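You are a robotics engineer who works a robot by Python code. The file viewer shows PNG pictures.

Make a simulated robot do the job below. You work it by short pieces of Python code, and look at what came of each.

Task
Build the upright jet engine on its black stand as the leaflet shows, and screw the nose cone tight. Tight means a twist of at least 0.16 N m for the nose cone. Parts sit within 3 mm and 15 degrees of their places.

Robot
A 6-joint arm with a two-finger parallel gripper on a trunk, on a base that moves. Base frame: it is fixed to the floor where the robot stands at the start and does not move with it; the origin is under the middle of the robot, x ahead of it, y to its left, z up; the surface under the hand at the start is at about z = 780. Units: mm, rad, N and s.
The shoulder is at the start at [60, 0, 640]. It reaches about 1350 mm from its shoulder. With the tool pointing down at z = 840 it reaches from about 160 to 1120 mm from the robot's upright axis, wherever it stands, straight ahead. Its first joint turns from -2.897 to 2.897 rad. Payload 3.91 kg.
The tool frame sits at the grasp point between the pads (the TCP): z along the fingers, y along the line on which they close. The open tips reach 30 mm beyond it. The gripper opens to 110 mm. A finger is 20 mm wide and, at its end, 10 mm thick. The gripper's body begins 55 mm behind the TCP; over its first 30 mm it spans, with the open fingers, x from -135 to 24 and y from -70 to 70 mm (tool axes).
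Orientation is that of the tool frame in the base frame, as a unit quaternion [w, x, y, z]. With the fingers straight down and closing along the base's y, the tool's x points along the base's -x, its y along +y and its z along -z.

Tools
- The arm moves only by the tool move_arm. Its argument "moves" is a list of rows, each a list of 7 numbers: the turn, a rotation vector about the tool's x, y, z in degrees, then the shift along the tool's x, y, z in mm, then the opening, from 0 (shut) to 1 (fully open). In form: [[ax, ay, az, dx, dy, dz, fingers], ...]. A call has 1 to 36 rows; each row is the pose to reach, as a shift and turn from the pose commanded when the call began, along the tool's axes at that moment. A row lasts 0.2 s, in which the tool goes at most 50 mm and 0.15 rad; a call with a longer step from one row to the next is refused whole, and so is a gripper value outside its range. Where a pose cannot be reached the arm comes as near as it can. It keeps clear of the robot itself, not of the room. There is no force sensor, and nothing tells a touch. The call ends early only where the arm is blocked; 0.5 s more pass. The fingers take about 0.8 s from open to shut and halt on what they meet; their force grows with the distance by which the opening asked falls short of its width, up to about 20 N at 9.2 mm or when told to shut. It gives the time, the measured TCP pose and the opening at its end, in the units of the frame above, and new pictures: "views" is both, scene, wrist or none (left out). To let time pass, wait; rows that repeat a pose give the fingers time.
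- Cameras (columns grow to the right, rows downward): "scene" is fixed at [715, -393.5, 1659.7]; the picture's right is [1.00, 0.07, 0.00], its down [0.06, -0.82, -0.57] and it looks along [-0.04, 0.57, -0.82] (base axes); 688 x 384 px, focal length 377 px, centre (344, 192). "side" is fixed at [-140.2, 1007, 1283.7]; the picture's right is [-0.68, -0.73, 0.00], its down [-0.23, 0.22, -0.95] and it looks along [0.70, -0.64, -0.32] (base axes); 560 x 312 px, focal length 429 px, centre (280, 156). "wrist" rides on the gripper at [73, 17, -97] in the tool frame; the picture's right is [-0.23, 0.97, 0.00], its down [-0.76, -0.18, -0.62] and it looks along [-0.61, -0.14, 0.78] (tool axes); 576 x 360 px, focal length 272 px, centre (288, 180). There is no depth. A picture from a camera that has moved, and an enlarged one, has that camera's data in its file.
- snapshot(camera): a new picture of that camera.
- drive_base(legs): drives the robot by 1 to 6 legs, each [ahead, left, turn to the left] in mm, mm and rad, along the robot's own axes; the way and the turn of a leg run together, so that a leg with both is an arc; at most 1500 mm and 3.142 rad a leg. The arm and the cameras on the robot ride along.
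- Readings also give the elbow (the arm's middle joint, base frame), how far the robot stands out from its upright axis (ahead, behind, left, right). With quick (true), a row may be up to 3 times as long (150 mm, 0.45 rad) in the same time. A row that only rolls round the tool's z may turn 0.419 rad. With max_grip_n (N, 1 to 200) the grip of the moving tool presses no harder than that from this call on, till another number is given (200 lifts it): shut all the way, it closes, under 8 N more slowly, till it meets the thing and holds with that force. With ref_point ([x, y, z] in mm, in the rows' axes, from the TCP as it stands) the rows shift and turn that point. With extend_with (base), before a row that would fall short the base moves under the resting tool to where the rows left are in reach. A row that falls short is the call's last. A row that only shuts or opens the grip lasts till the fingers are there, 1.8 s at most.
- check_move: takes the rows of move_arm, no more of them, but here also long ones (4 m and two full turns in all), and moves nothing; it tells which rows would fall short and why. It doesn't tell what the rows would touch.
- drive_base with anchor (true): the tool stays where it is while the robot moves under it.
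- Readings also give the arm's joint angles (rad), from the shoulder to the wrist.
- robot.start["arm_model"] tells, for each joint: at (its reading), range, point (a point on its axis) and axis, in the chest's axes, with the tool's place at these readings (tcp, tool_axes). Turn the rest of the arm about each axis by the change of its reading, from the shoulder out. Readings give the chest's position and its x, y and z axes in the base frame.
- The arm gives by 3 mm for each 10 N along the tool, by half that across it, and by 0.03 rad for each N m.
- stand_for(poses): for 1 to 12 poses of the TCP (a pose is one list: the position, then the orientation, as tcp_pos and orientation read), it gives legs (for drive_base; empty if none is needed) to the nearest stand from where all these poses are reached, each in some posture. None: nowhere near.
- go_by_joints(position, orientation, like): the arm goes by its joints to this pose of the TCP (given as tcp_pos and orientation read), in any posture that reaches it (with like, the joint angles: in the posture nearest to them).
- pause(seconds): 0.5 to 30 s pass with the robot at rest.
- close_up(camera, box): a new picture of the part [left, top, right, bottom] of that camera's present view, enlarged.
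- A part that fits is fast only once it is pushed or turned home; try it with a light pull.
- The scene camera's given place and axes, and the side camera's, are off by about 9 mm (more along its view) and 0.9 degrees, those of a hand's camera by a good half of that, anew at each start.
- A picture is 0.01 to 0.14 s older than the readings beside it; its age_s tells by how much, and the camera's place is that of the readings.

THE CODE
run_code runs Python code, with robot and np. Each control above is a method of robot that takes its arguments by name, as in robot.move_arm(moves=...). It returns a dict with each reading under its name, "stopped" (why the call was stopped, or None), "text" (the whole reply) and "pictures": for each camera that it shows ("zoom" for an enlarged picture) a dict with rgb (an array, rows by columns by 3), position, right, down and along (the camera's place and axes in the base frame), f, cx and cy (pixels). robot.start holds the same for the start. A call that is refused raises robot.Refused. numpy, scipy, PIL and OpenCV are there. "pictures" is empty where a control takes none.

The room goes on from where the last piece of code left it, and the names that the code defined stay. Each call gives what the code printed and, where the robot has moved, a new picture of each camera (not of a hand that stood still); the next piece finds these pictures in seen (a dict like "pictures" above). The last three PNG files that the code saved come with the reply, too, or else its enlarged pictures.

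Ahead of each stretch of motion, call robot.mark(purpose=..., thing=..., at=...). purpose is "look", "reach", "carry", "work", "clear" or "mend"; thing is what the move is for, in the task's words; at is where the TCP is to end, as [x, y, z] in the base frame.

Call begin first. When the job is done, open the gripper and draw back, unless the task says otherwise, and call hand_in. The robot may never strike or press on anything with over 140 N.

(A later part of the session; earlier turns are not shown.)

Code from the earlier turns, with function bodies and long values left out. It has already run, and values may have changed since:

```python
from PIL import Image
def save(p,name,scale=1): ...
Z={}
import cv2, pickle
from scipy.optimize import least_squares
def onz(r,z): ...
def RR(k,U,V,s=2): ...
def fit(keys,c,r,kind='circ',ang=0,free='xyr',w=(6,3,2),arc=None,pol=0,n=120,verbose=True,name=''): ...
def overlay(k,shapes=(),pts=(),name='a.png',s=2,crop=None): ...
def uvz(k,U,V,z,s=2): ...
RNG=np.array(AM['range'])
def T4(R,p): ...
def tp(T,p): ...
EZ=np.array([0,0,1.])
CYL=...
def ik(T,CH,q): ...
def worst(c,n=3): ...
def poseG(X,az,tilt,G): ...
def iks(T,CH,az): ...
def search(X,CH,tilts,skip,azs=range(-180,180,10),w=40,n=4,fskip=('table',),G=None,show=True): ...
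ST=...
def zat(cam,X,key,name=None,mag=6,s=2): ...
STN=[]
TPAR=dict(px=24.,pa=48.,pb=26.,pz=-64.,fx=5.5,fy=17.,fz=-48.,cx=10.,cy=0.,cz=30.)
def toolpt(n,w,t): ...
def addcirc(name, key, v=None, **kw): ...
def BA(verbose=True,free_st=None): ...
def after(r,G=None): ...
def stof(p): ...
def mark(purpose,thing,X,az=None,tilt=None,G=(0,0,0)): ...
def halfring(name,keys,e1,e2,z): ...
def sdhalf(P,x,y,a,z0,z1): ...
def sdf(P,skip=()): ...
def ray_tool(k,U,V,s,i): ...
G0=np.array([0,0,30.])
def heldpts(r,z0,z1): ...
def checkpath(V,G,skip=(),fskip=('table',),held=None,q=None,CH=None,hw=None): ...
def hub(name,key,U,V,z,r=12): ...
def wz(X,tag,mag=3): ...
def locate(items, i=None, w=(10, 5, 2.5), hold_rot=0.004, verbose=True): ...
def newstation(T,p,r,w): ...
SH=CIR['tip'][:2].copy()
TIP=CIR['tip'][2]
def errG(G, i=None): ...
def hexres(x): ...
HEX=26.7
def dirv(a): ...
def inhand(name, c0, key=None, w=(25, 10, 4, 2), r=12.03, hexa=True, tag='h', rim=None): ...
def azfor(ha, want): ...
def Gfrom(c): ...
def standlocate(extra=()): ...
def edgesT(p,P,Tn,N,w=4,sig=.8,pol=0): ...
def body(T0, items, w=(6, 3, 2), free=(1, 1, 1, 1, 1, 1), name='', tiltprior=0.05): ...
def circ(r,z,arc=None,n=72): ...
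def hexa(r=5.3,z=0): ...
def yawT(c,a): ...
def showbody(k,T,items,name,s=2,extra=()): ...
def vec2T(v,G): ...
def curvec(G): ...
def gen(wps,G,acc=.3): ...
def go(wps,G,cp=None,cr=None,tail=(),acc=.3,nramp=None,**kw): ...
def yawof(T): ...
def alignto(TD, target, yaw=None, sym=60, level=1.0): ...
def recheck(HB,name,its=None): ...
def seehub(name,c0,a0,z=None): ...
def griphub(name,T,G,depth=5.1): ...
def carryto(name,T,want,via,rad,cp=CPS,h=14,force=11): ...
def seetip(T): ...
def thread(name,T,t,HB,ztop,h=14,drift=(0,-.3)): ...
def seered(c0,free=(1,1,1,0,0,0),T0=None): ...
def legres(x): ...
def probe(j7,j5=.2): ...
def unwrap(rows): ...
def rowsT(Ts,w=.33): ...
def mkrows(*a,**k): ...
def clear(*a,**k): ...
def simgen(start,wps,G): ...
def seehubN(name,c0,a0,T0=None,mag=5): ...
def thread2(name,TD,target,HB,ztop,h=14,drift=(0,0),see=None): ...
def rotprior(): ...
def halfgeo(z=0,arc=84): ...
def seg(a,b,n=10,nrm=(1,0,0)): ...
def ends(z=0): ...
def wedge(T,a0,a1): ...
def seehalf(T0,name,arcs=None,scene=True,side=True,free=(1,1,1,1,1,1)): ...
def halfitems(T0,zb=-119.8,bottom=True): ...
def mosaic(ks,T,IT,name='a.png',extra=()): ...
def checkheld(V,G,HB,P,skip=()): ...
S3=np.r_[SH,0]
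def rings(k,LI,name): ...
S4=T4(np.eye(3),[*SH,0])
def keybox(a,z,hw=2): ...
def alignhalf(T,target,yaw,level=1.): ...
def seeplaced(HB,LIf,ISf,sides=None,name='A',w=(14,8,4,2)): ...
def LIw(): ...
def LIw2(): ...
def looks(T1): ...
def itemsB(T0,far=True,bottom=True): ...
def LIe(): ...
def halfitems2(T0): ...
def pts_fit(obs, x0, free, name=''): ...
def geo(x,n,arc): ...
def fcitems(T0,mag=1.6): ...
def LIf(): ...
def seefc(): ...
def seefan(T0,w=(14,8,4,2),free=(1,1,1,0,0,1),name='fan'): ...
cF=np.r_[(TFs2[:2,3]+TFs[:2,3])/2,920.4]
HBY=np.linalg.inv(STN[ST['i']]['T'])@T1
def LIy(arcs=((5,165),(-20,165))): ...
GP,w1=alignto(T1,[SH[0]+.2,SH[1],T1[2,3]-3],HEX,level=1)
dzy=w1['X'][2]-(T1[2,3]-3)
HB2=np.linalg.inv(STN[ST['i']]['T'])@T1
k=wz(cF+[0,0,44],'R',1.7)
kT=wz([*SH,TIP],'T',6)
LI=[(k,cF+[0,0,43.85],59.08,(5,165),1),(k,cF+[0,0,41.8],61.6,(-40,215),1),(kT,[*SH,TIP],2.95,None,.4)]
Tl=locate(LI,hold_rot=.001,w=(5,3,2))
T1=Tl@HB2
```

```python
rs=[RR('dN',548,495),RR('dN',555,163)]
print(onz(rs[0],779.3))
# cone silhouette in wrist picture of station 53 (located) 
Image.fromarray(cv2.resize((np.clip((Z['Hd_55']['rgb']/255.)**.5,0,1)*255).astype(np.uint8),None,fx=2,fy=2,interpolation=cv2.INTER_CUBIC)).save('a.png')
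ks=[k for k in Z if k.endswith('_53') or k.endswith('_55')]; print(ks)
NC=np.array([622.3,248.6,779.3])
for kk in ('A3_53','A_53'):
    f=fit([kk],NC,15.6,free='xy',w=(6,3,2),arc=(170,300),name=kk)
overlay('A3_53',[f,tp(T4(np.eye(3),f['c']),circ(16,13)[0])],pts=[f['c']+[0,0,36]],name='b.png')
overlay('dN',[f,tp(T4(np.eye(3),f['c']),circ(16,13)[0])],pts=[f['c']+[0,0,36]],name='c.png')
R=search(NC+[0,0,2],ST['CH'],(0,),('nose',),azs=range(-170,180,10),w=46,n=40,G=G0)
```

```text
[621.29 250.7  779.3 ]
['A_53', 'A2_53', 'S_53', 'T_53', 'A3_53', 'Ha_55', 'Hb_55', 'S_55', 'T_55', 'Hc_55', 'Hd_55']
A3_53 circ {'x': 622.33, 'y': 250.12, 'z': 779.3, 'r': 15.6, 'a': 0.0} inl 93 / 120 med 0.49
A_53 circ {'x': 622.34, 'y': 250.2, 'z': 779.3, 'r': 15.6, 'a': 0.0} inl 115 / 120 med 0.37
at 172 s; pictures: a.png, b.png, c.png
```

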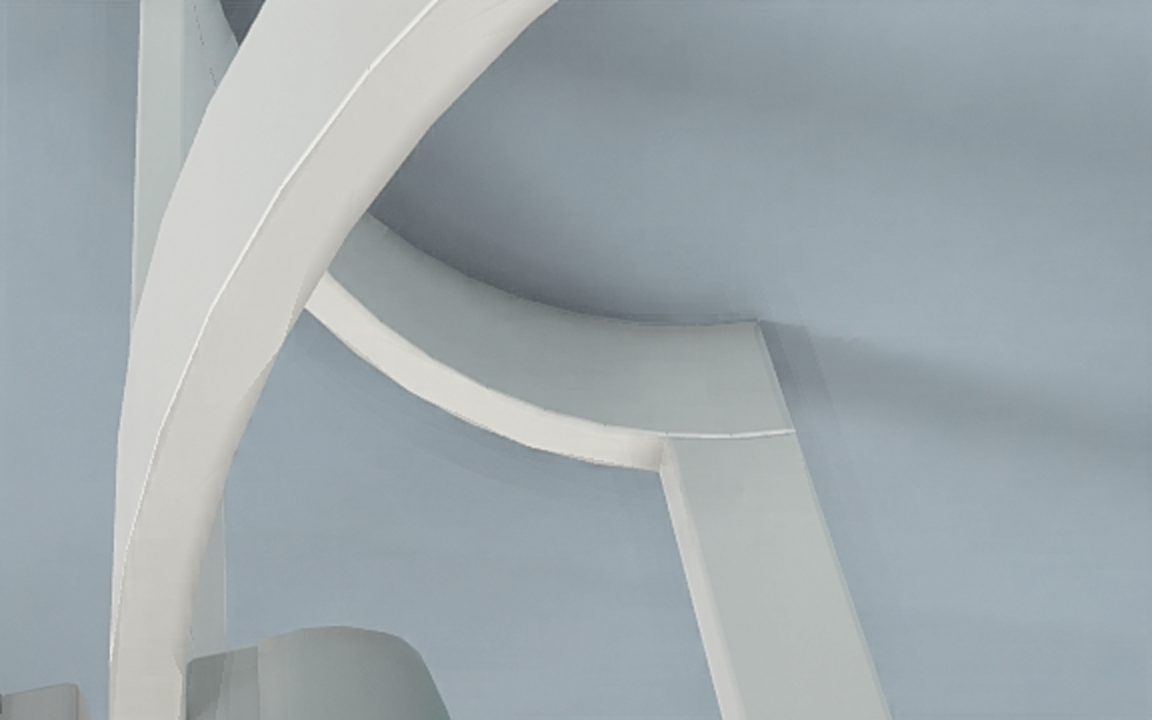

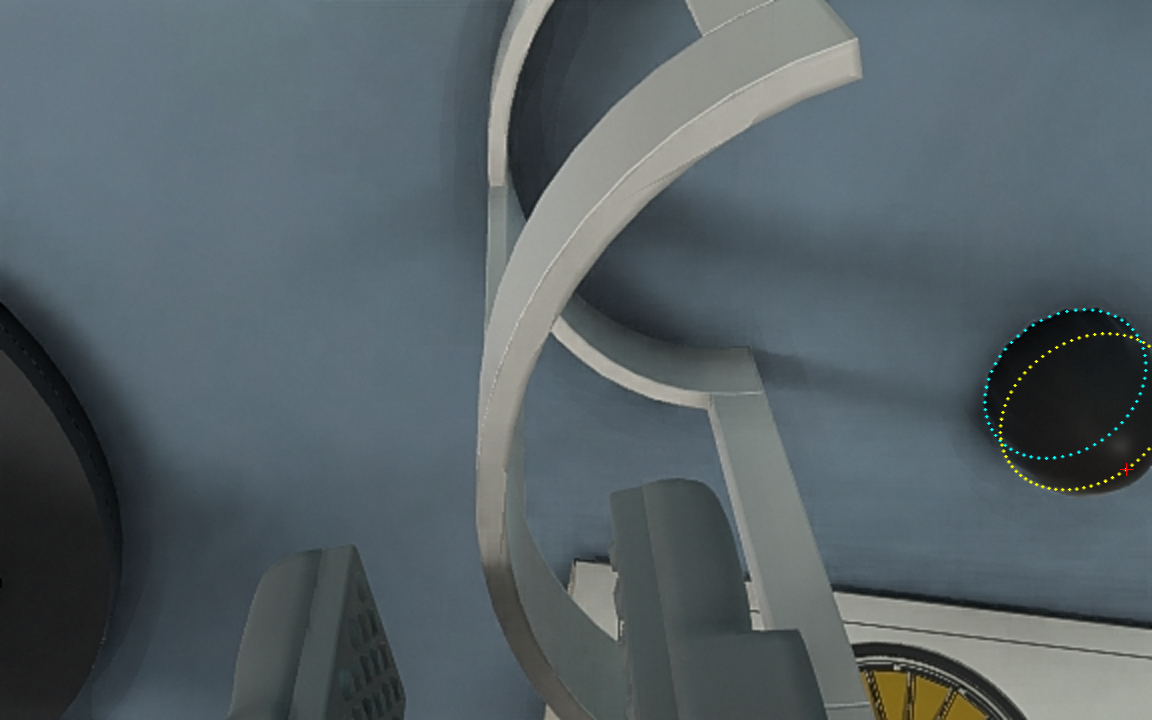

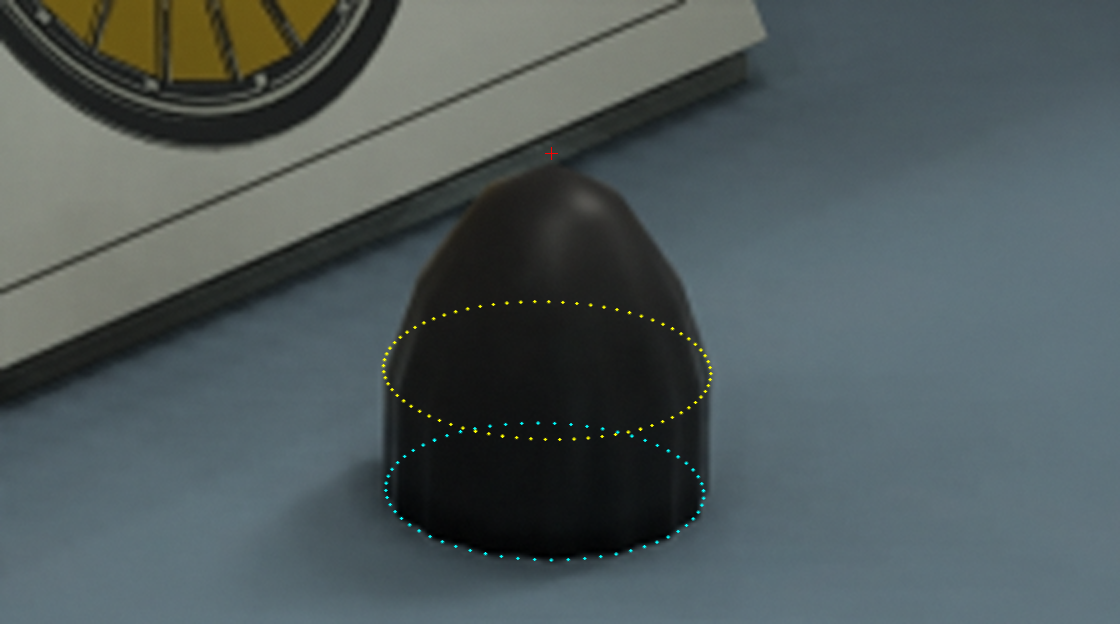

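```python
print(RNG)
NC=np.array([622.3,250.1,779.3])
for az in (-93,90):
    T=poseG(NC+[0,0,2],az,0,G0); print(iks(T,ST['CH'],az), ik(T,ST['CH'],ST['q']))
print(ST['CH'])
```

```text
[[-2.86  2.86]
 [-1.47  2.06]
 [ 0.    0.  ]
 [ 0.03  2.57]
 [-2.86  2.86]
 [-2.01  2.01]
 [-3.    3.  ]]
(array([-0.02, -0.62,  0.  ,  2.52, -0.  ,  1.24,  1.65]), False) (array([-0.02, -0.62,  0.  ,  2.52, -0.  ,  1.24,  1.65]), True)
(array([-0.03, -0.62,  0.  ,  2.52, -0.  ,  1.24, -1.55]), False) (array([-0.03, -0.62,  0.  ,  2.52, -0.  ,  1.24,  4.74]), True)
[[  1.    0.    0.  397.2]
 [ -0.    1.    0.  245.6]
 [ -0.   -0.    1.  639.2]
 [  0.    0.    0.    1. ]]
at 172 s; pictures: none, as the robot has not moved
```

```python
CYL['nose']=(622.3,250.1,16,779,814.5); CYL['fan']=(*SH,12,927,959.3)
print(robot.start['arm_model'].keys() if isinstance(robot.start['arm_model'],dict) else type(robot.start['arm_model']))
for az in range(-170,180,15):
    T=poseG(NC+[0,0,2.5],az,0,G0); q,ok=iks(T,ST['CH'],az)
    c=clear(T,q,ST['CH'],46,skip=('nose',),fskip=('table',)); print(az,worst(c,4),q.round(2))
print('at stand')
for az in range(130,-215,-20):
    T=poseG([*SH,962],az,0,G0); q,ok=iks(T,ST['CH'],az)
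    c=clear(T,q,ST['CH'],46,skip=(),fskip=('fcs','shaft','fan')); print(az,worst(c,3),q.round(2))
```

```text
dict_keys(['at', 'range', 'point', 'axis', 'slides', 'tcp', 'tool_axes'])
-170 [('hand-leaflet', 24), ('fing-leaflet', 36), ('self', 45), ('arm-table', 62)] [-0.02 -0.62  0.    2.52 -0.    1.24  2.99]
-155 [('hand-leaflet', 24), ('fing-leaflet', 28), ('self', 45), ('arm-table', 62)] [-0.02 -0.62  0.    2.52 -0.    1.24  2.73]
-140 [('fing-leaflet', 22), ('hand-leaflet', 27), ('self', 47), ('arm-table', 62)] [-0.02 -0.62  0.    2.52 -0.    1.24  2.47]
-125 [('fing-leaflet', 17), ('hand-leaflet', 33), ('self', 51), ('arm-table', 62)] [-0.02 -0.62  0.    2.52 -0.    1.24  2.21]
-110 [('fing-leaflet', 15), ('hand-leaflet', 31), ('self', 58), ('arm-table', 62)] [-0.02 -0.62  0.    2.52 -0.    1.24  1.94]
-95 [('fing-leaflet', 15), ('hand-leaflet', 33), ('hand-fcs', 57), ('arm-table', 62)] [-0.02 -0.62  0.    2.52 -0.    1.24  1.68]
-80 [('fing-leaflet', 16), ('hand-leaflet', 34), ('arm-table', 62), ('hand-fcs', 63)] [-0.02 -0.62  0.    2.52 -0.    1.24  1.42]
-65 [('hand-leaflet', 9), ('fing-leaflet', 15), ('arm-table', 62), ('hand-fcs', 63)] [-0.02 -0.62  0.    2.52 -0.    1.24  1.16]
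-50 [('hand-leaflet', -3), ('fing-leaflet', 17), ('hand-fcs', 58), ('arm-table', 62)] [-0.02 -0.62  0.    2.52 -0.    1.24  0.9 ]
-35 [('hand-leaflet', -3), ('fing-leaflet', 21), ('arm-table', 62), ('hand-fcs', 72)] [-0.02 -0.62  0.    2.52 -0.    1.24  0.64]
-20 [('hand-leaflet', -3), ('fing-leaflet', 27), ('arm-table', 62), ('hand-table', 82)] [-0.02 -0.62  0.    2.52 -0.    1.24  0.37]
-5 [('hand-leaflet', -3), ('fing-leaflet', 34), ('arm-table', 62), ('self', 81)] [-0.02 -0.62  0.    2.52 -0.    1.24  0.11]
10 [('hand-leaflet', -3), ('fing-leaflet', 36), ('arm-table', 62), ('self', 80)] [-0.02 -0.62  0.    2.52 -0.    1.24 -0.15]
25 [('hand-leaflet', -3), ('fing-leaflet', 28), ('arm-table', 62), ('self', 81)] [-0.02 -0.62  0.    2.52 -0.    1.24 -0.41]
40 [('hand-leaflet', -3), ('fing-leaflet', 22), ('arm-table', 62), ('hand-table', 82)] [-0.03 -0.62  0.    2.52 -0.    1.24 -0.67]
55 [('hand-leaflet', -3), ('fing-leaflet', 17), ('arm-table', 62), ('hand-table', 82)] [-0.03 -0.62  0.    2.52 -0.    1.24 -0.93]
70 [('hand-leaflet', -2), ('fing-leaflet', 15), ('arm-table', 62), ('self', 81)] [-0.03 -0.62  0.    2.52 -0.    1.24 -1.2 ]
85 [('fing-leaflet', 15), ('hand-leaflet', 24), ('arm-table', 62), ('self', 73)] [-0.03 -0.62  0.    2.52 -0.    1.24 -1.46]
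100 [('fing-leaflet', 16), ('hand-leaflet', 34), ('arm-table', 62), ('self', 64)] [-0.03 -0.62  0.    2.52 -0.    1.24 -1.72]
115 [('fing-leaflet', 15), ('hand-leaflet', 31), ('self', 56), ('arm-table', 62)] [-0.03 -0.62  0.    2.52 -0.    1.24 -1.98]
130 [('fing-leaflet', 17), ('hand-leaflet', 32), ('self', 50), ('arm-table', 62)] [-0.03 -0.62  0.    2.52 -0.    1.24 -2.24]
145 [('fing-leaflet', 21), ('hand-leaflet', 37), ('self', 47), ('arm-table', 62)] [-0.03 -0.62  0.    2.52 -0.    1.24 -2.51]
160 [('fing-leaflet', 27), ('hand-leaflet', 36), ('self', 45), ('arm-table', 62)] [-0.02 -0.62  0.    2.52 -0.    1.24 -2.77]
175 [('hand-leaflet', 27), ('fing-leaflet', 34), ('self', 45), ('arm-table', 62)] [-0.02 -0.62  0.    2.52 -0.    1.24 -3.03]
at stand
130 [('self', 34), ('fing-A', 34), ('fing-B', 34)] [ 0.68 -0.35  0.    2.03 -0.    1.46 -2.95]
110 [('fing-A', 34), ('fing-B', 34), ('self', 35)] [ 0.68 -0.35  0.    2.03 -0.    1.46 -2.6 ]
90 [('fing-A', 34), ('fing-B', 34), ('fing-b2', 36)] [ 0.68 -0.35  0.    2.03 -0.    1.46 -2.25]
70 [('fing-A', 34), ('fing-B', 34), ('fing-b2', 36)] [ 0.68 -0.35  0.    2.03 -0.    1.46 -1.9 ]
50 [('fing-A', 34), ('fing-B', 34), ('fing-b2', 36)] [ 0.68 -0.35  0.    2.03 -0.    1.46 -1.55]
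30 [('fing-A', 34), ('fing-B', 34), ('fing-b2', 36)] [ 0.68 -0.35  0.    2.03 -0.    1.46 -1.2 ]
10 [('fing-A', 34), ('fing-B', 34), ('fing-b2', 36)] [ 0.68 -0.35  0.    2.03 -0.    1.46 -0.85]
-10 [('fing-A', 34), ('fing-B', 34), ('fing-b2', 36)] [ 0.68 -0.35  0.    2.03 -0.    1.46 -0.5 ]
-30 [('fing-A', 34), ('fing-B', 34), ('fing-b2', 36)] [ 0.68 -0.35  0.    2.03 -0.    1.46 -0.15]
-50 [('fing-A', 34), ('fing-B', 34), ('fing-b2', 36)] [ 0.68 -0.35  0.    2.03 -0.    1.46  0.2 ]
-70 [('fing-A', 34), ('fing-B', 34), ('fing-b2', 36)] [ 0.68 -0.35  0.    2.03 -0.    1.46  0.55]
-90 [('fing-A', 34), ('fing-B', 34), ('fing-b2', 36)] [ 0.68 -0.35  0.    2.03 -0.    1.46  0.89]
-110 [('fing-A', 34), ('fing-B', 34), ('fing-b2', 36)] [ 0.68 -0.35  0.    2.03 -0.    1.46  1.24]
-130 [('fing-A', 34), ('fing-B', 34), ('fing-b2', 36)] [ 0.68 -0.35  0.    2.03 -0.    1.46  1.59]
-150 [('fing-A', 34), ('fing-B', 34), ('fing-b2', 36)] [ 0.68 -0.35  0.    2.03 -0.    1.46  1.94]
-170 [('fing-A', 34), ('fing-B', 34), ('fing-b2', 36)] [ 0.68 -0.35  0.    2.03 -0.    1.46  2.29]
-190 [('fing-A', 34), ('fing-B', 34), ('self', 34)] [ 0.68 -0.35  0.    2.03 -0.    1.46  2.64]
-210 [('self', 34), ('fing-A', 34), ('fing-B', 34)] [ 0.68 -0.35  0.    2.03 -0.    1.46  2.99]
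at 172 s; pictures: none, as the robot has not moved
```

```python
azN=112.
X=tp(ST['des'],G0)+[0,0,2.4]
WP=[dict(X=X+[0,0,52],b=14,v=.6),dict(X=[615,170,985],az=62,w=44,rx=0,ry=0,b=50),dict(X=[NC[0]-6,NC[1]-6,880],az=azN,w=46,b=40),dict(X=NC+[0,0,22],v=.6)]
w_save=ST['w']; ST['w']=36
V=gen(WP,G0); checkpath(V[2:],G0,skip=('nose',)); ST['w']=w_save
print(V[:,:6].round(1))
```

```text
31 rows; least clearance [('fing-leaflet', 22, 30), ('fing-fcs', 29, 9), ('fing-shaft', 30, 1), ('fing-fan', 41, 2), ('hand-leaflet', 41, 30), ('self', 50, 26)] end q [-0.03 -0.63  0.    2.49 -0.    1.28 -1.93]
[[ 700.     0.5  959.2  -93.5    0.    36. ]
 [ 700.     0.5  985.2  -93.5    0.    36. ]
 [ 697.5    5.5 1001.   -89.     0.    36.2]
 [ 693.4   13.6 1000.2  -81.5    0.    36.6]
 [ 689.2   21.9  999.4  -73.9    0.    37. ]
 [ 685.1   30.2  998.6  -66.3    0.    37.4]
 [ 680.9   38.5  997.8  -58.7    0.    37.8]
 [ 676.8   46.7  997.   -51.1    0.    38.2]
 [ 672.6   55.   996.2  -43.5    0.    38.6]
 [ 668.5   63.3  995.4  -35.9    0.    39. ]
 [ 664.3   71.6  994.6  -28.3    0.    39.4]
 [ 660.2   79.9  993.8  -20.7    0.    39.7]
 [ 656.    88.1  993.   -13.1    0.    40.1]
 [ 651.9   96.4  992.2   -5.5    0.    40.5]
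 [ 647.7  104.7  991.4    2.1    0.    40.9]
 [ 643.6  113.   990.5    9.7    0.    41.3]
 [ 639.4  121.3  989.7   17.3    0.    41.7]
 [ 635.3  129.6  988.9   24.9    0.    42.1]
 [ 631.1  137.8  988.1   32.5    0.    42.5]
 [ 627.   146.1  987.3   40.1    0.    42.9]
 [ 622.8  154.4  986.5   47.7    0.    43.3]
 [ 618.7  162.7  985.5   55.3    0.    43.7]
 [ 616.   172.   979.7   62.9    0.    44. ]
 [ 615.2  182.6  967.2   70.5    0.    44.3]
 [ 615.4  193.8  951.2   78.1    0.    44.6]
 [ 615.6  205.1  935.3   85.7    0.    44.9]
 [ 615.8  216.3  919.3   93.3    0.    45.3]
 [ 616.   227.6  903.4  100.9    0.    45.6]
 [ 616.4  238.9  884.8  108.3    0.    45.9]
 [ 618.5  246.1  851.   111.9    0.    46. ]
 [ 620.5  248.3  824.4  112.     0.    46. ]
 [ 621.8  249.6  807.8  112.     0.    46. ]
 [ 622.3  250.1  801.3  112.     0.    46. ]]
at 172 s; pictures: none, as the robot has not moved
```

```python
mark('clear','yellow fan',X,G=G0)
go([dict(dX=[0,0,2.4],v=.06)],G0,tail=[36],max_grip_n=20)
mark('reach','nose cone',NC+[0,0,22],az=azN,G=G0)
go(WP,G0,cp=(-2.4,1.2,1.8),nramp=20)
rotprior(); save(ST['p'],'w.png',2)
def bright(k,name,g=.55,shapes=(),pts=()):
    p=dict(Z[k]); p['rgb']=(np.clip((p['rgb']/255.)**g,0,1)*255).astype(np.uint8); overlay(p,shapes,pts,name=name)
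k=wz(NC+[0,0,12],'N',4); TN=T4(np.eye(3),NC); bright(k,'a.png',shapes=[tp(TN,circ(16,0)[0]),tp(TN,circ(16,13)[0])],pts=[NC+[0,0,35]])
zat('scene',np.r_[SH,950],'sK',mag=6); save(Z['sK'],'c.png',2)
```

```text
station 82 t 172.3 stopped None tcp [701.3, 0.4, 978.1] grip 36.5 q [ 0.68 -0.35  0.    2.05  0.01  1.43  0.95]
   cam - des [ 1.98 -0.08 -2.26] [ 0.27 -0.21 -0.03]   rd - des [ 1.45 -0.09 -1.4 ] [ 0.18 -0.1  -0.11]
station 83 t 180.1 stopped None tcp [623.8, 249.6, 832.1] grip 45.8 q [-0.02 -0.63  0.    2.48  0.    1.28 -1.93]
   cam - des [0.65 0.11 0.73] [ 0.15 -0.28 -0.05]   rd - des [ 1.5 -0.5  0.8] [ 0.22 -0.29 -0.08]
at 180 s; pictures: scene, wrist, side, w.png, a.png, c.png
```

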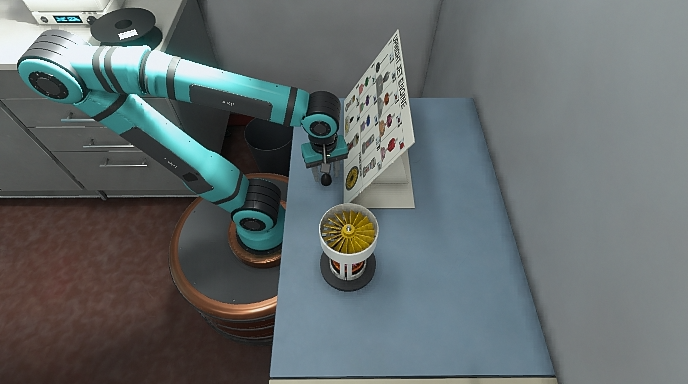

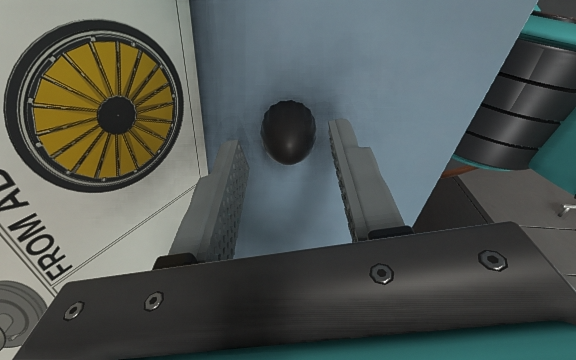

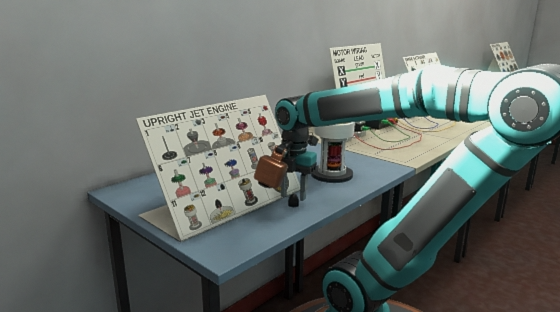

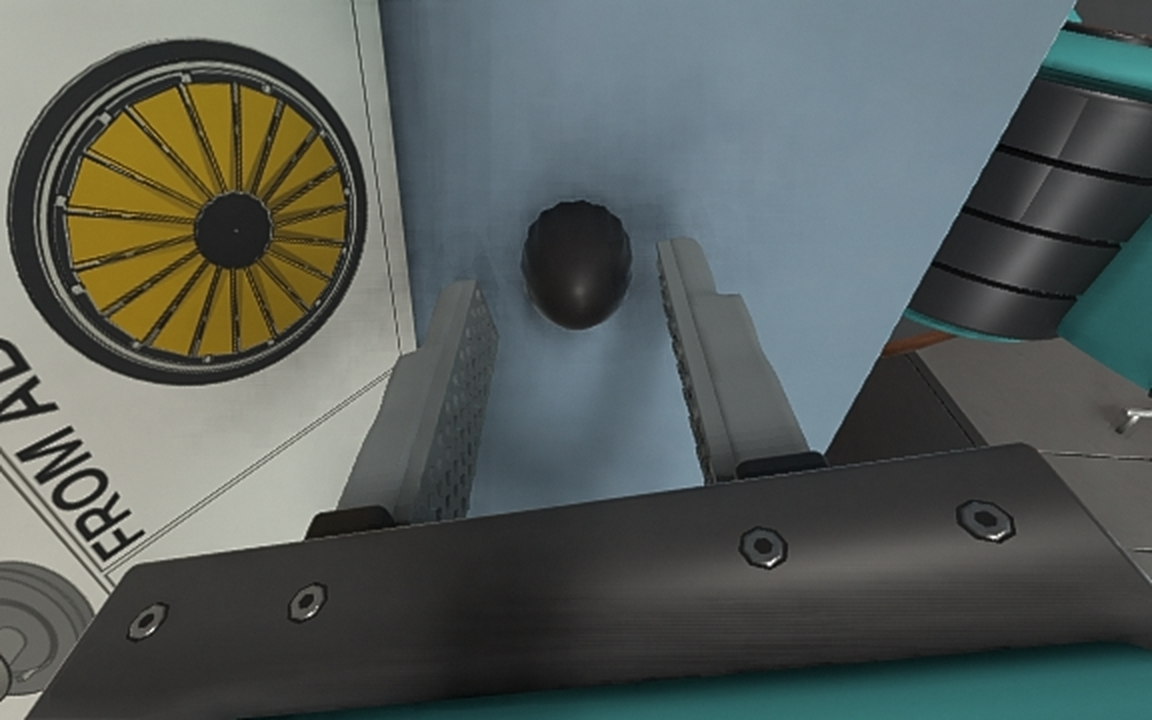

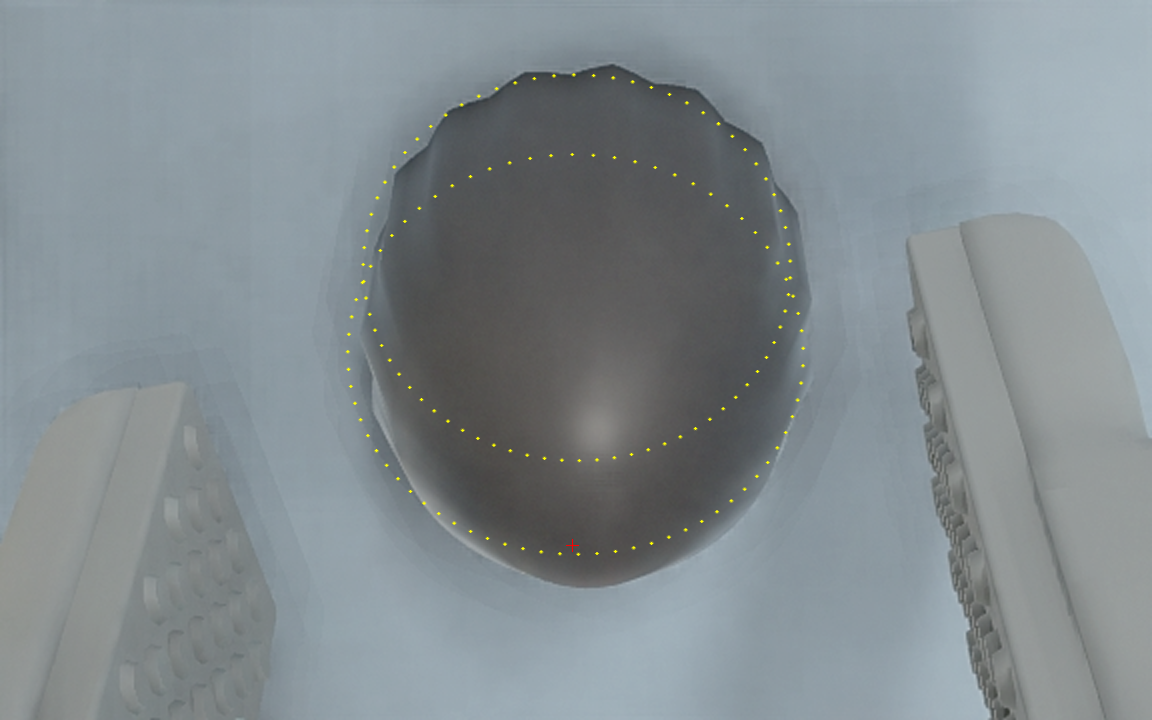

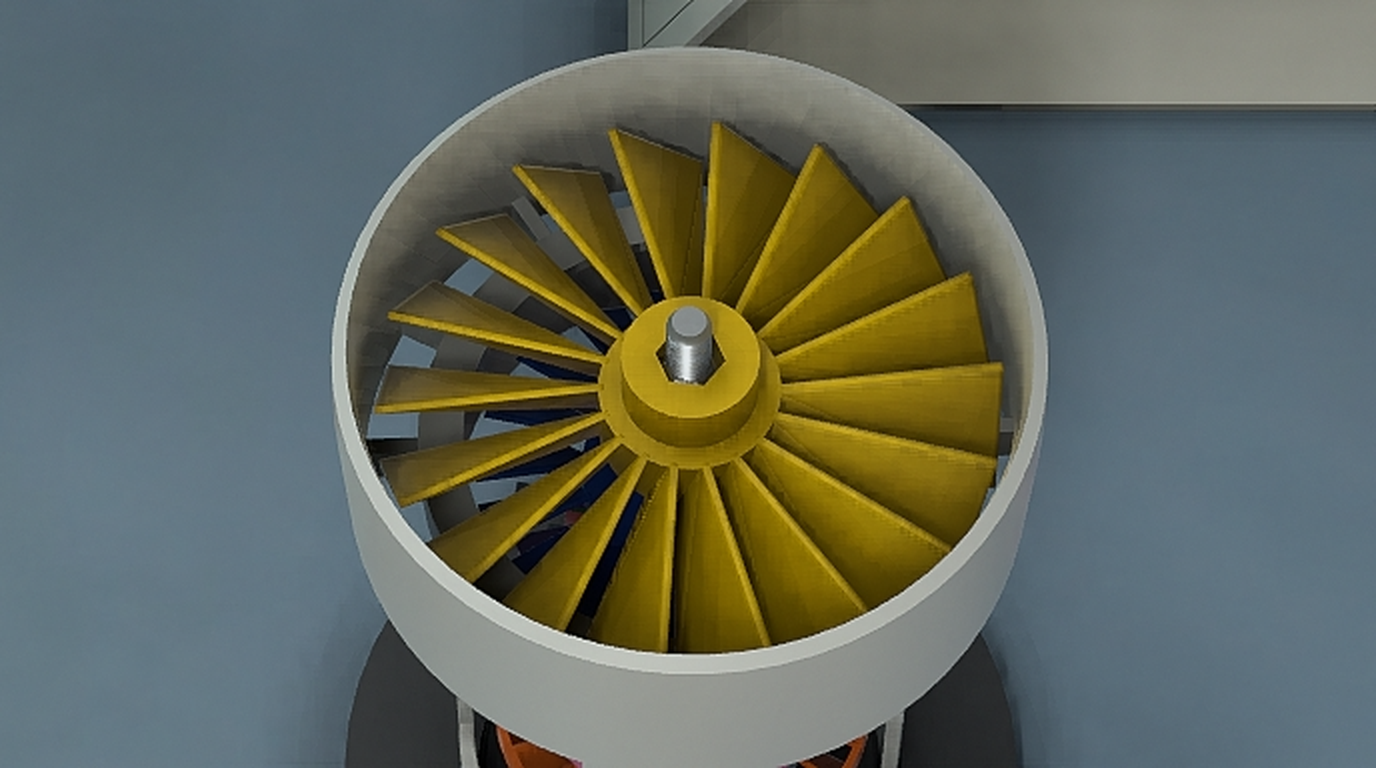

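```python
kN=k
tips=[(377,247),(395,175),(447,111),(525,72),(613,65),(697,90),(762,143),(798,213)]
P=np.array([uvz(kN,u,v,779.3) for u,v in tips]); 
def f(x): return (P[:,:2]-x[:2]-x[2]*np.array([dirv(x[3]-x[4]*i)[:2] for i in range(len(P))])).ravel()
s=least_squares(f,[*NC[:2],16,10,22.5]); print(s.x, abs(s.fun).max())
val=[(428,147),(490,96),(572,76),(654,84),(723,122),(777,183)]
print([np.linalg.norm(uvz(kN,u,v,779.3)[:2]-s.x[:2]).round(2) for u,v in val])
Tl=STN[ST['i']]['T']; w=ST['gw']
FP=np.array([tp(Tl,toolpt(('c',a,b),w,TPAR)) for a in (1,-1) for b in (1,-1)])
zat('side',NC+[0,0,25],'dN',mag=10); bright('dN','b.png',.7,shapes=[tp(TN,circ(16,0)[0])],pts=FP)
zat('scene',NC+[0,0,25],'sN',mag=12); bright('sN','c.png',.7,shapes=[tp(TN,circ(16,0)[0])],pts=FP)
```

```text
[621.49 249.1   15.96   3.43  22.5 ] 0.12656725894234933
[np.float64(15.13), np.float64(15.27), np.float64(15.08), np.float64(15.15), np.float64(15.04), np.float64(15.32)]
at 180 s; pictures: b.png, c.png
```

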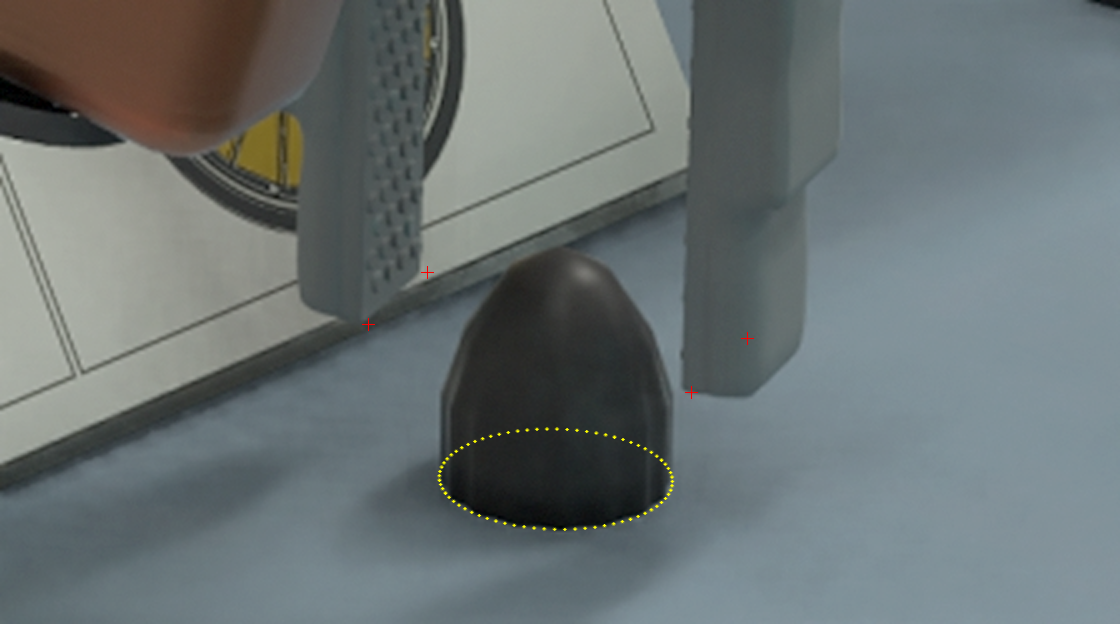

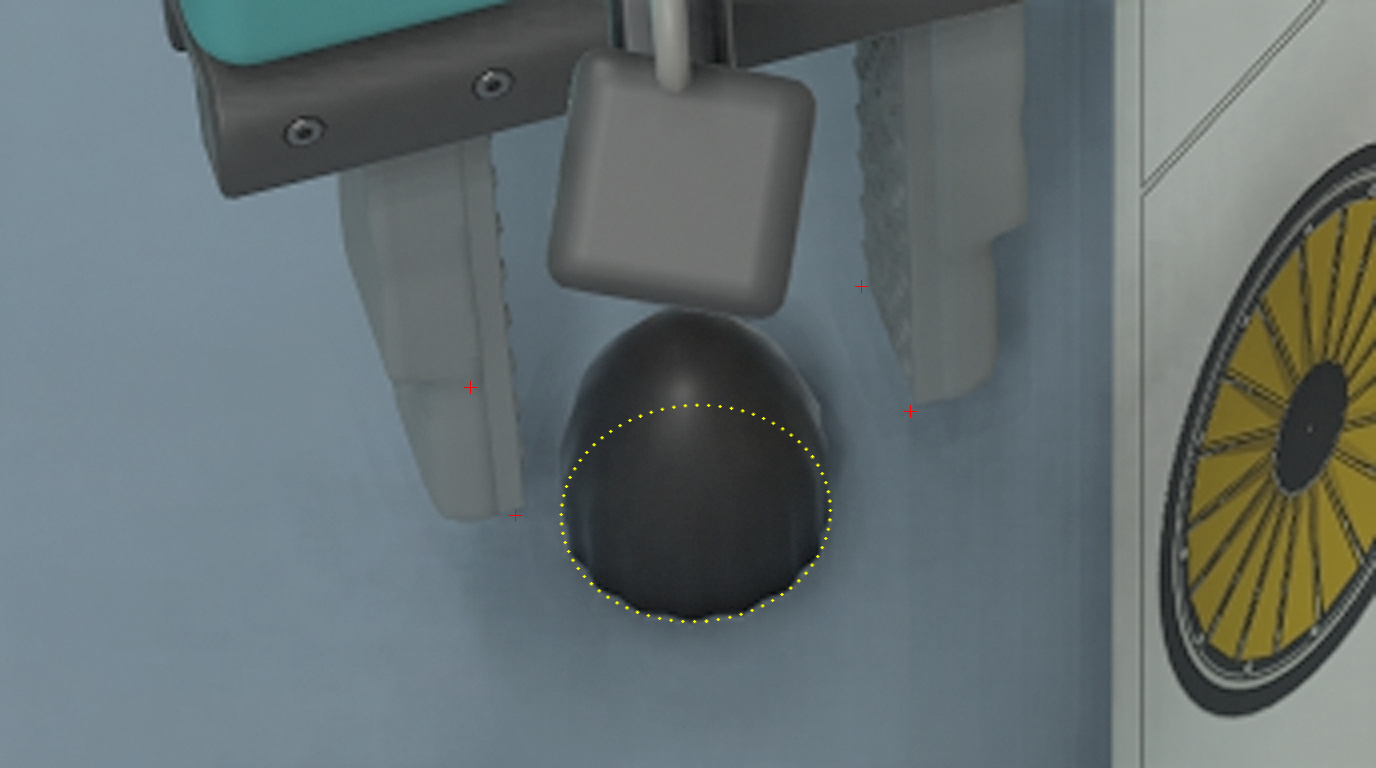

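```python
cN=np.r_[s.x[:2],779.3]; phN=s.x[3]
azg=phN+11.25+22.5*9-90; print(azg)
gp=cN+[0,0,2.4]; d=gp-tp(Tl,G0); print(d)
mark('reach','nose cone',gp,az=azg,G=G0)
go([dict(dX=d,az=azg,w=39,v=.3)],G0)
go([],G0,tail=[0],max_grip_n=11); rotprior()
def star(z=0,arc=(-180,180),r1=16.,r0=15.15):
    P=[];N=[];Tn=[]
    for i in range(-32,32):
        a,b=i*11.25,(i+1)*11.25
        if a<arc[0] or b>arc[1]: continue
        A=(r1 if i%2==0 else r0)*dirv(a)+[0,0,z]; B=(r0 if i%2==0 else r1)*dirv(b)+[0,0,z]; t=(B-A)/np.linalg.norm(B-A)
        for u in (.25,.5,.75): P.append(A+(B-A)*u); Tn.append(t); N.append(np.cross(t,EZ))
    return np.array(P),np.array(N),np.array(Tn)
def seecone(T0,w=(8,4,2),free=(1,1,1,0,0,1),half=60,name='cone',show='a.png'):
    k=wz(tp(T0,[0,0,10]),'N',3.6); a=(ST['az']+180-yawof(T0)+180)%360-180
    IT=[(k,star(0,(a-half-12,a+half-8)),1)]
    T=body(T0,IT,w=w,free=free,name=name); bright(k,show,shapes=[tp(T,IT[0][1][0])]); print('seen - assumed',T[:3,3]-T0[:3,3],round(yawof(T)-yawof(T0),2),'tool',tp(np.linalg.inv(STN[ST['i']]['T']),T[:3,3])); return T
TN=seecone(yawT(cN,phN))
Tl=STN[ST['i']]['T']; w=ST['gw']
FP=np.array([tp(Tl,toolpt(('c',a,b),w,TPAR)) for a in (1,-1) for b in (1,-1)])
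zat('side',NC+[0,0,15],'dN',mag=10); bright('dN','b.png',.7,shapes=[tp(TN,star(0)[0])],pts=FP)
zat('scene',NC+[0,0,10],'sN',mag=12); bright('sN','c.png',.7,shapes=[tp(TN,star(0)[0])],pts=FP)
```

```text
127.17785741782313
[ -0.96  -1.1  -19.6 ]
station 84 t 182.2 stopped None tcp [621.5, 250.7, 812.1] grip 40.0 q [-0.02 -0.62  0.    2.52  0.01  1.24 -2.21]
   cam - des [0.39 2.73 0.08] [ 0.22 -0.15  0.13]   rd - des [0.16 1.7  0.4 ] [ 0.21 -0.1   0.1 ]
station 85 t 183.2 stopped None tcp [621.6, 250.7, 811.9] grip 31.4 q [-0.02 -0.62  0.    2.52  0.01  1.24 -2.21]
   cam - des [ 0.57  2.73 -0.01] [ 0.22 -0.14  0.13]   rd - des [0.26 1.7  0.2 ] [ 0.21 -0.1   0.1 ]
cone at [621.75 248.38 781.  ] axis (deg) [0. 0.] yaw 3.17 [('N_85', 30, 30)]
seen - assumed [ 0.27 -0.72  1.7 ] -0.26 tool [ 0.8   0.17 30.7 ]
at 183 s; pictures: scene, wrist, side, a.png, b.png, c.png
```

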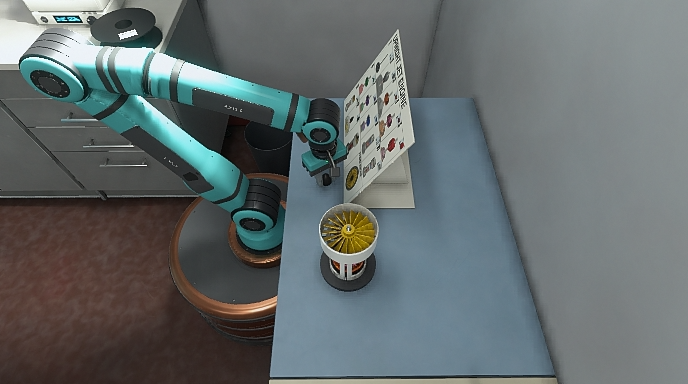

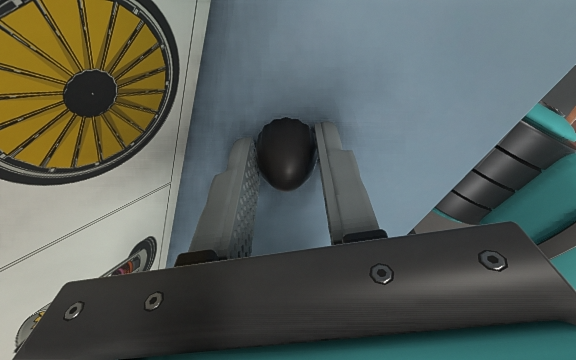

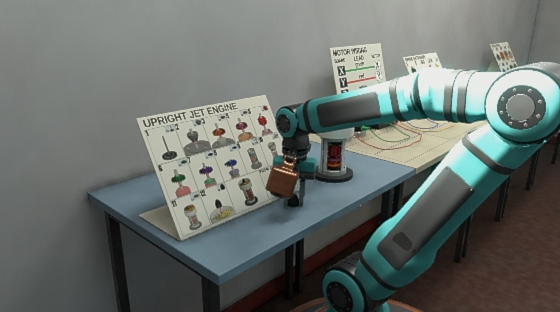

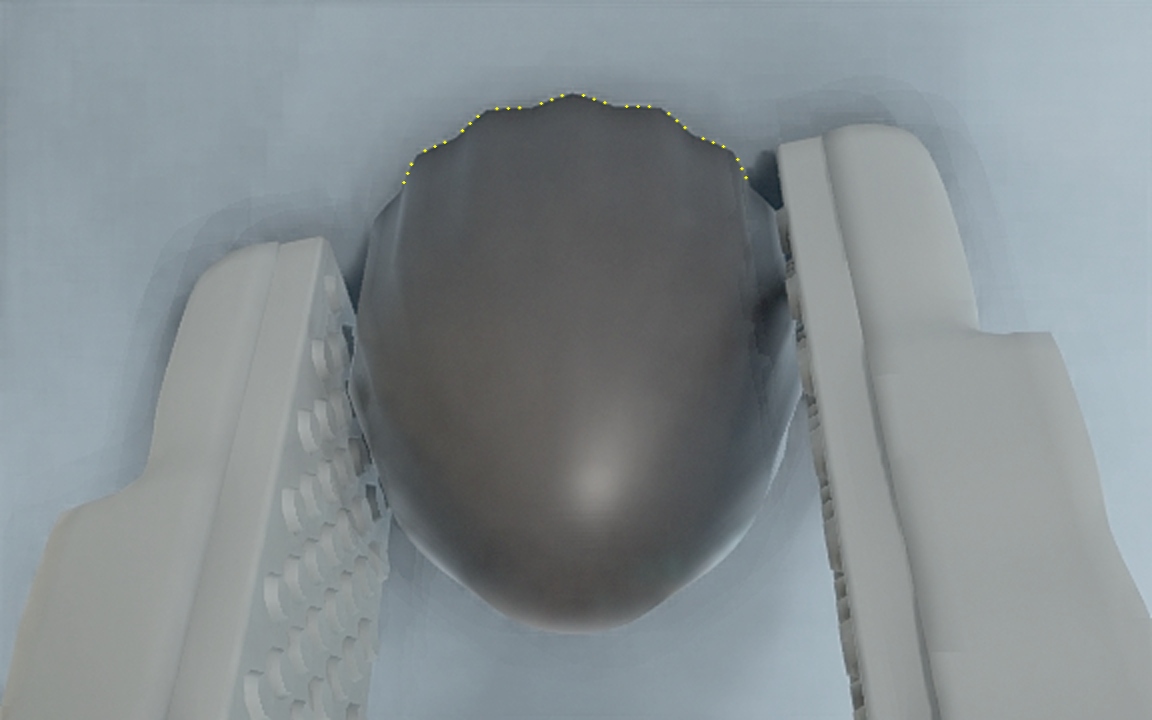

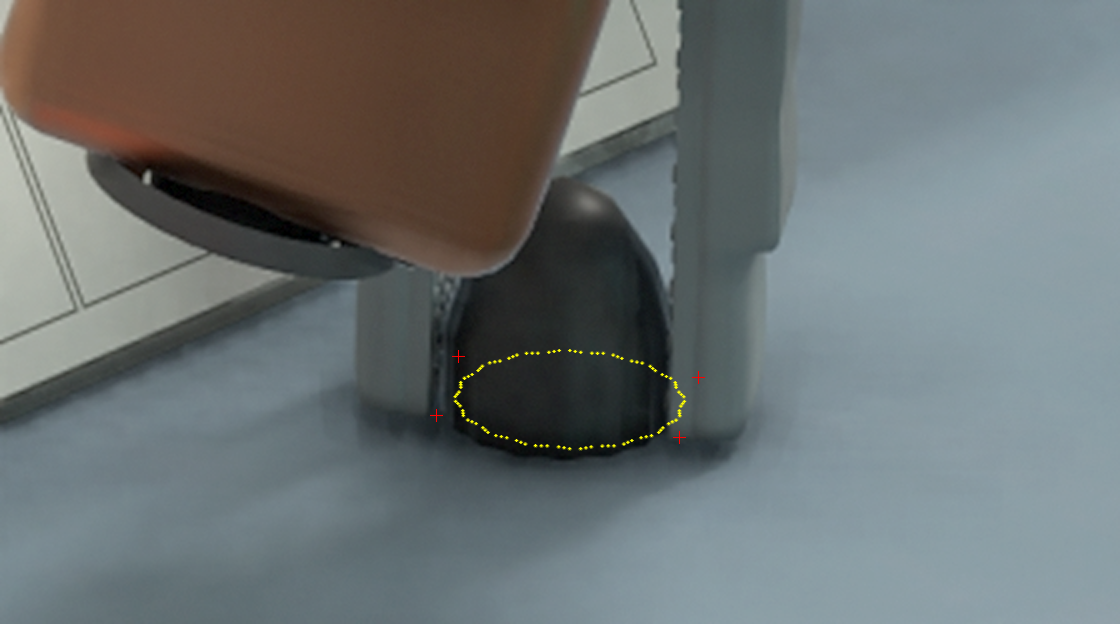

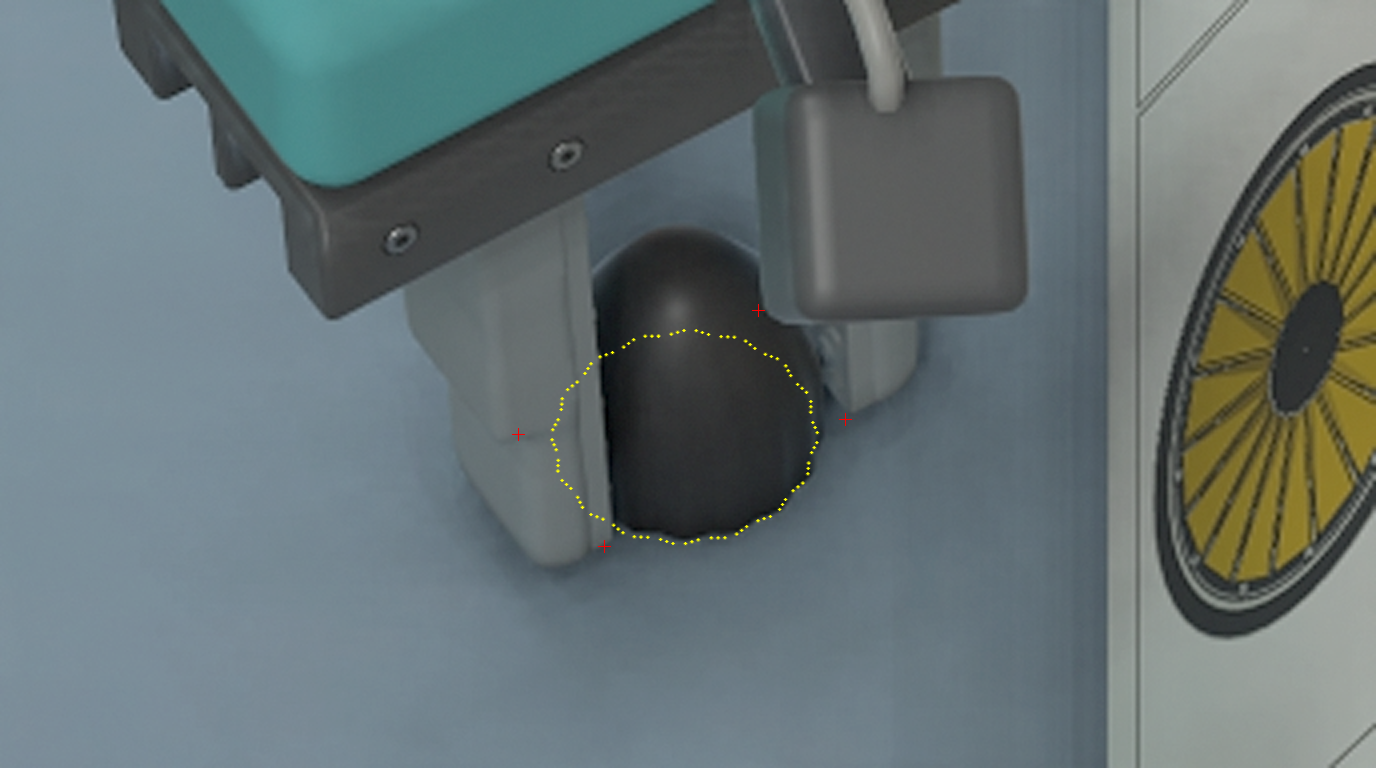

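```python
TN=seecone(yawT(cN,phN),free=(1,1,0,0,0,1))
HBN=np.linalg.inv(Tl)@TN; GNc=HBN[:3,3].copy(); CYL.pop('nose',None)
NPTS=np.vstack([circ(r,z,n=24)[0] for r,z in ((16,0),(8,0),(1,0),(16,13))])
X0=tp(ST['des'],GNc)
WP=[dict(X=X0+[-4,-6,70],b=35,v=.7),dict(X=[640,140,1000],b=55),dict(X=[*SH,1004],b=20,v=.8),dict(X=[*SH,977],v=.3)]
V=gen(WP,GNc); m=checkpath(V,GNc,hw=33); m2=checkheld(V,GNc,HBN,NPTS,skip=('table',)); assert m>10 and m2>4
mark('carry','nose cone',WP[-1]['X'],G=GNc)
go(WP,GNc,cp=(-2.3,1.9,1.0),nramp=8)
rotprior(); save(ST['p'],'w.png',2)
T1=seecone(STN[ST['i']]['T']@HBN,free=(1,1,0,0,0,1),w=(5,3,2))
zat('side',np.r_[SH,980],'dK',mag=9); bright('dK','b.png',.7,shapes=[tp(T1,star(0)[0]),tp(S4,circ(2.95,TIP,n=16)[0])])
```

```text
cone at [621.44 249.13 779.3 ] axis (deg) [0. 0.] yaw 3.15 [('N_85', 26, 30)]
seen - assumed [-0.05  0.03  0.  ] -0.28 tool [ 0.02 -0.03 32.4 ]
13 rows; least clearance [('fing-shaft', 13, 12), ('fing-fcs', 15, 12), ('fing-fan', 21, 12), ('self', 25, 6), ('fing-leaflet', 26, 0), ('hand-leaflet', 39, 0)] end q [ 0.68 -0.35  0.    2.   -0.    1.49 -2.9 ]
held [('shaft', 5.3, 12), ('fcs', 12.4, 12), ('fan', 17.7, 12), ('leaflet', 35.9, 0), ('b2', 49.6, 12), ('B', 54.5, 12)]
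station 86 t 186.8 stopped None tcp [701.9, 0.4, 1008.4] grip 31.3 q [ 0.68 -0.35  0.    2.    0.01  1.49 -2.9 ]
   cam - des [ 0.36  0.08 -1.39] [ 0.23 -0.12  0.19]   rd - des [ 2.05  0.84 -1.  ] [0.26 0.   0.1 ]
cone at [699.93  -0.34 977.  ] axis (deg) [ 0.06 -0.03] yaw 3.1 [('N_86', 28, 30)]
seen - assumed [ 0.01 -0.04  0.  ] -0.07 tool [ 0.05 -0.01 32.4 ]
at 187 s; pictures: scene, wrist, side, w.png, a.png, b.png
```

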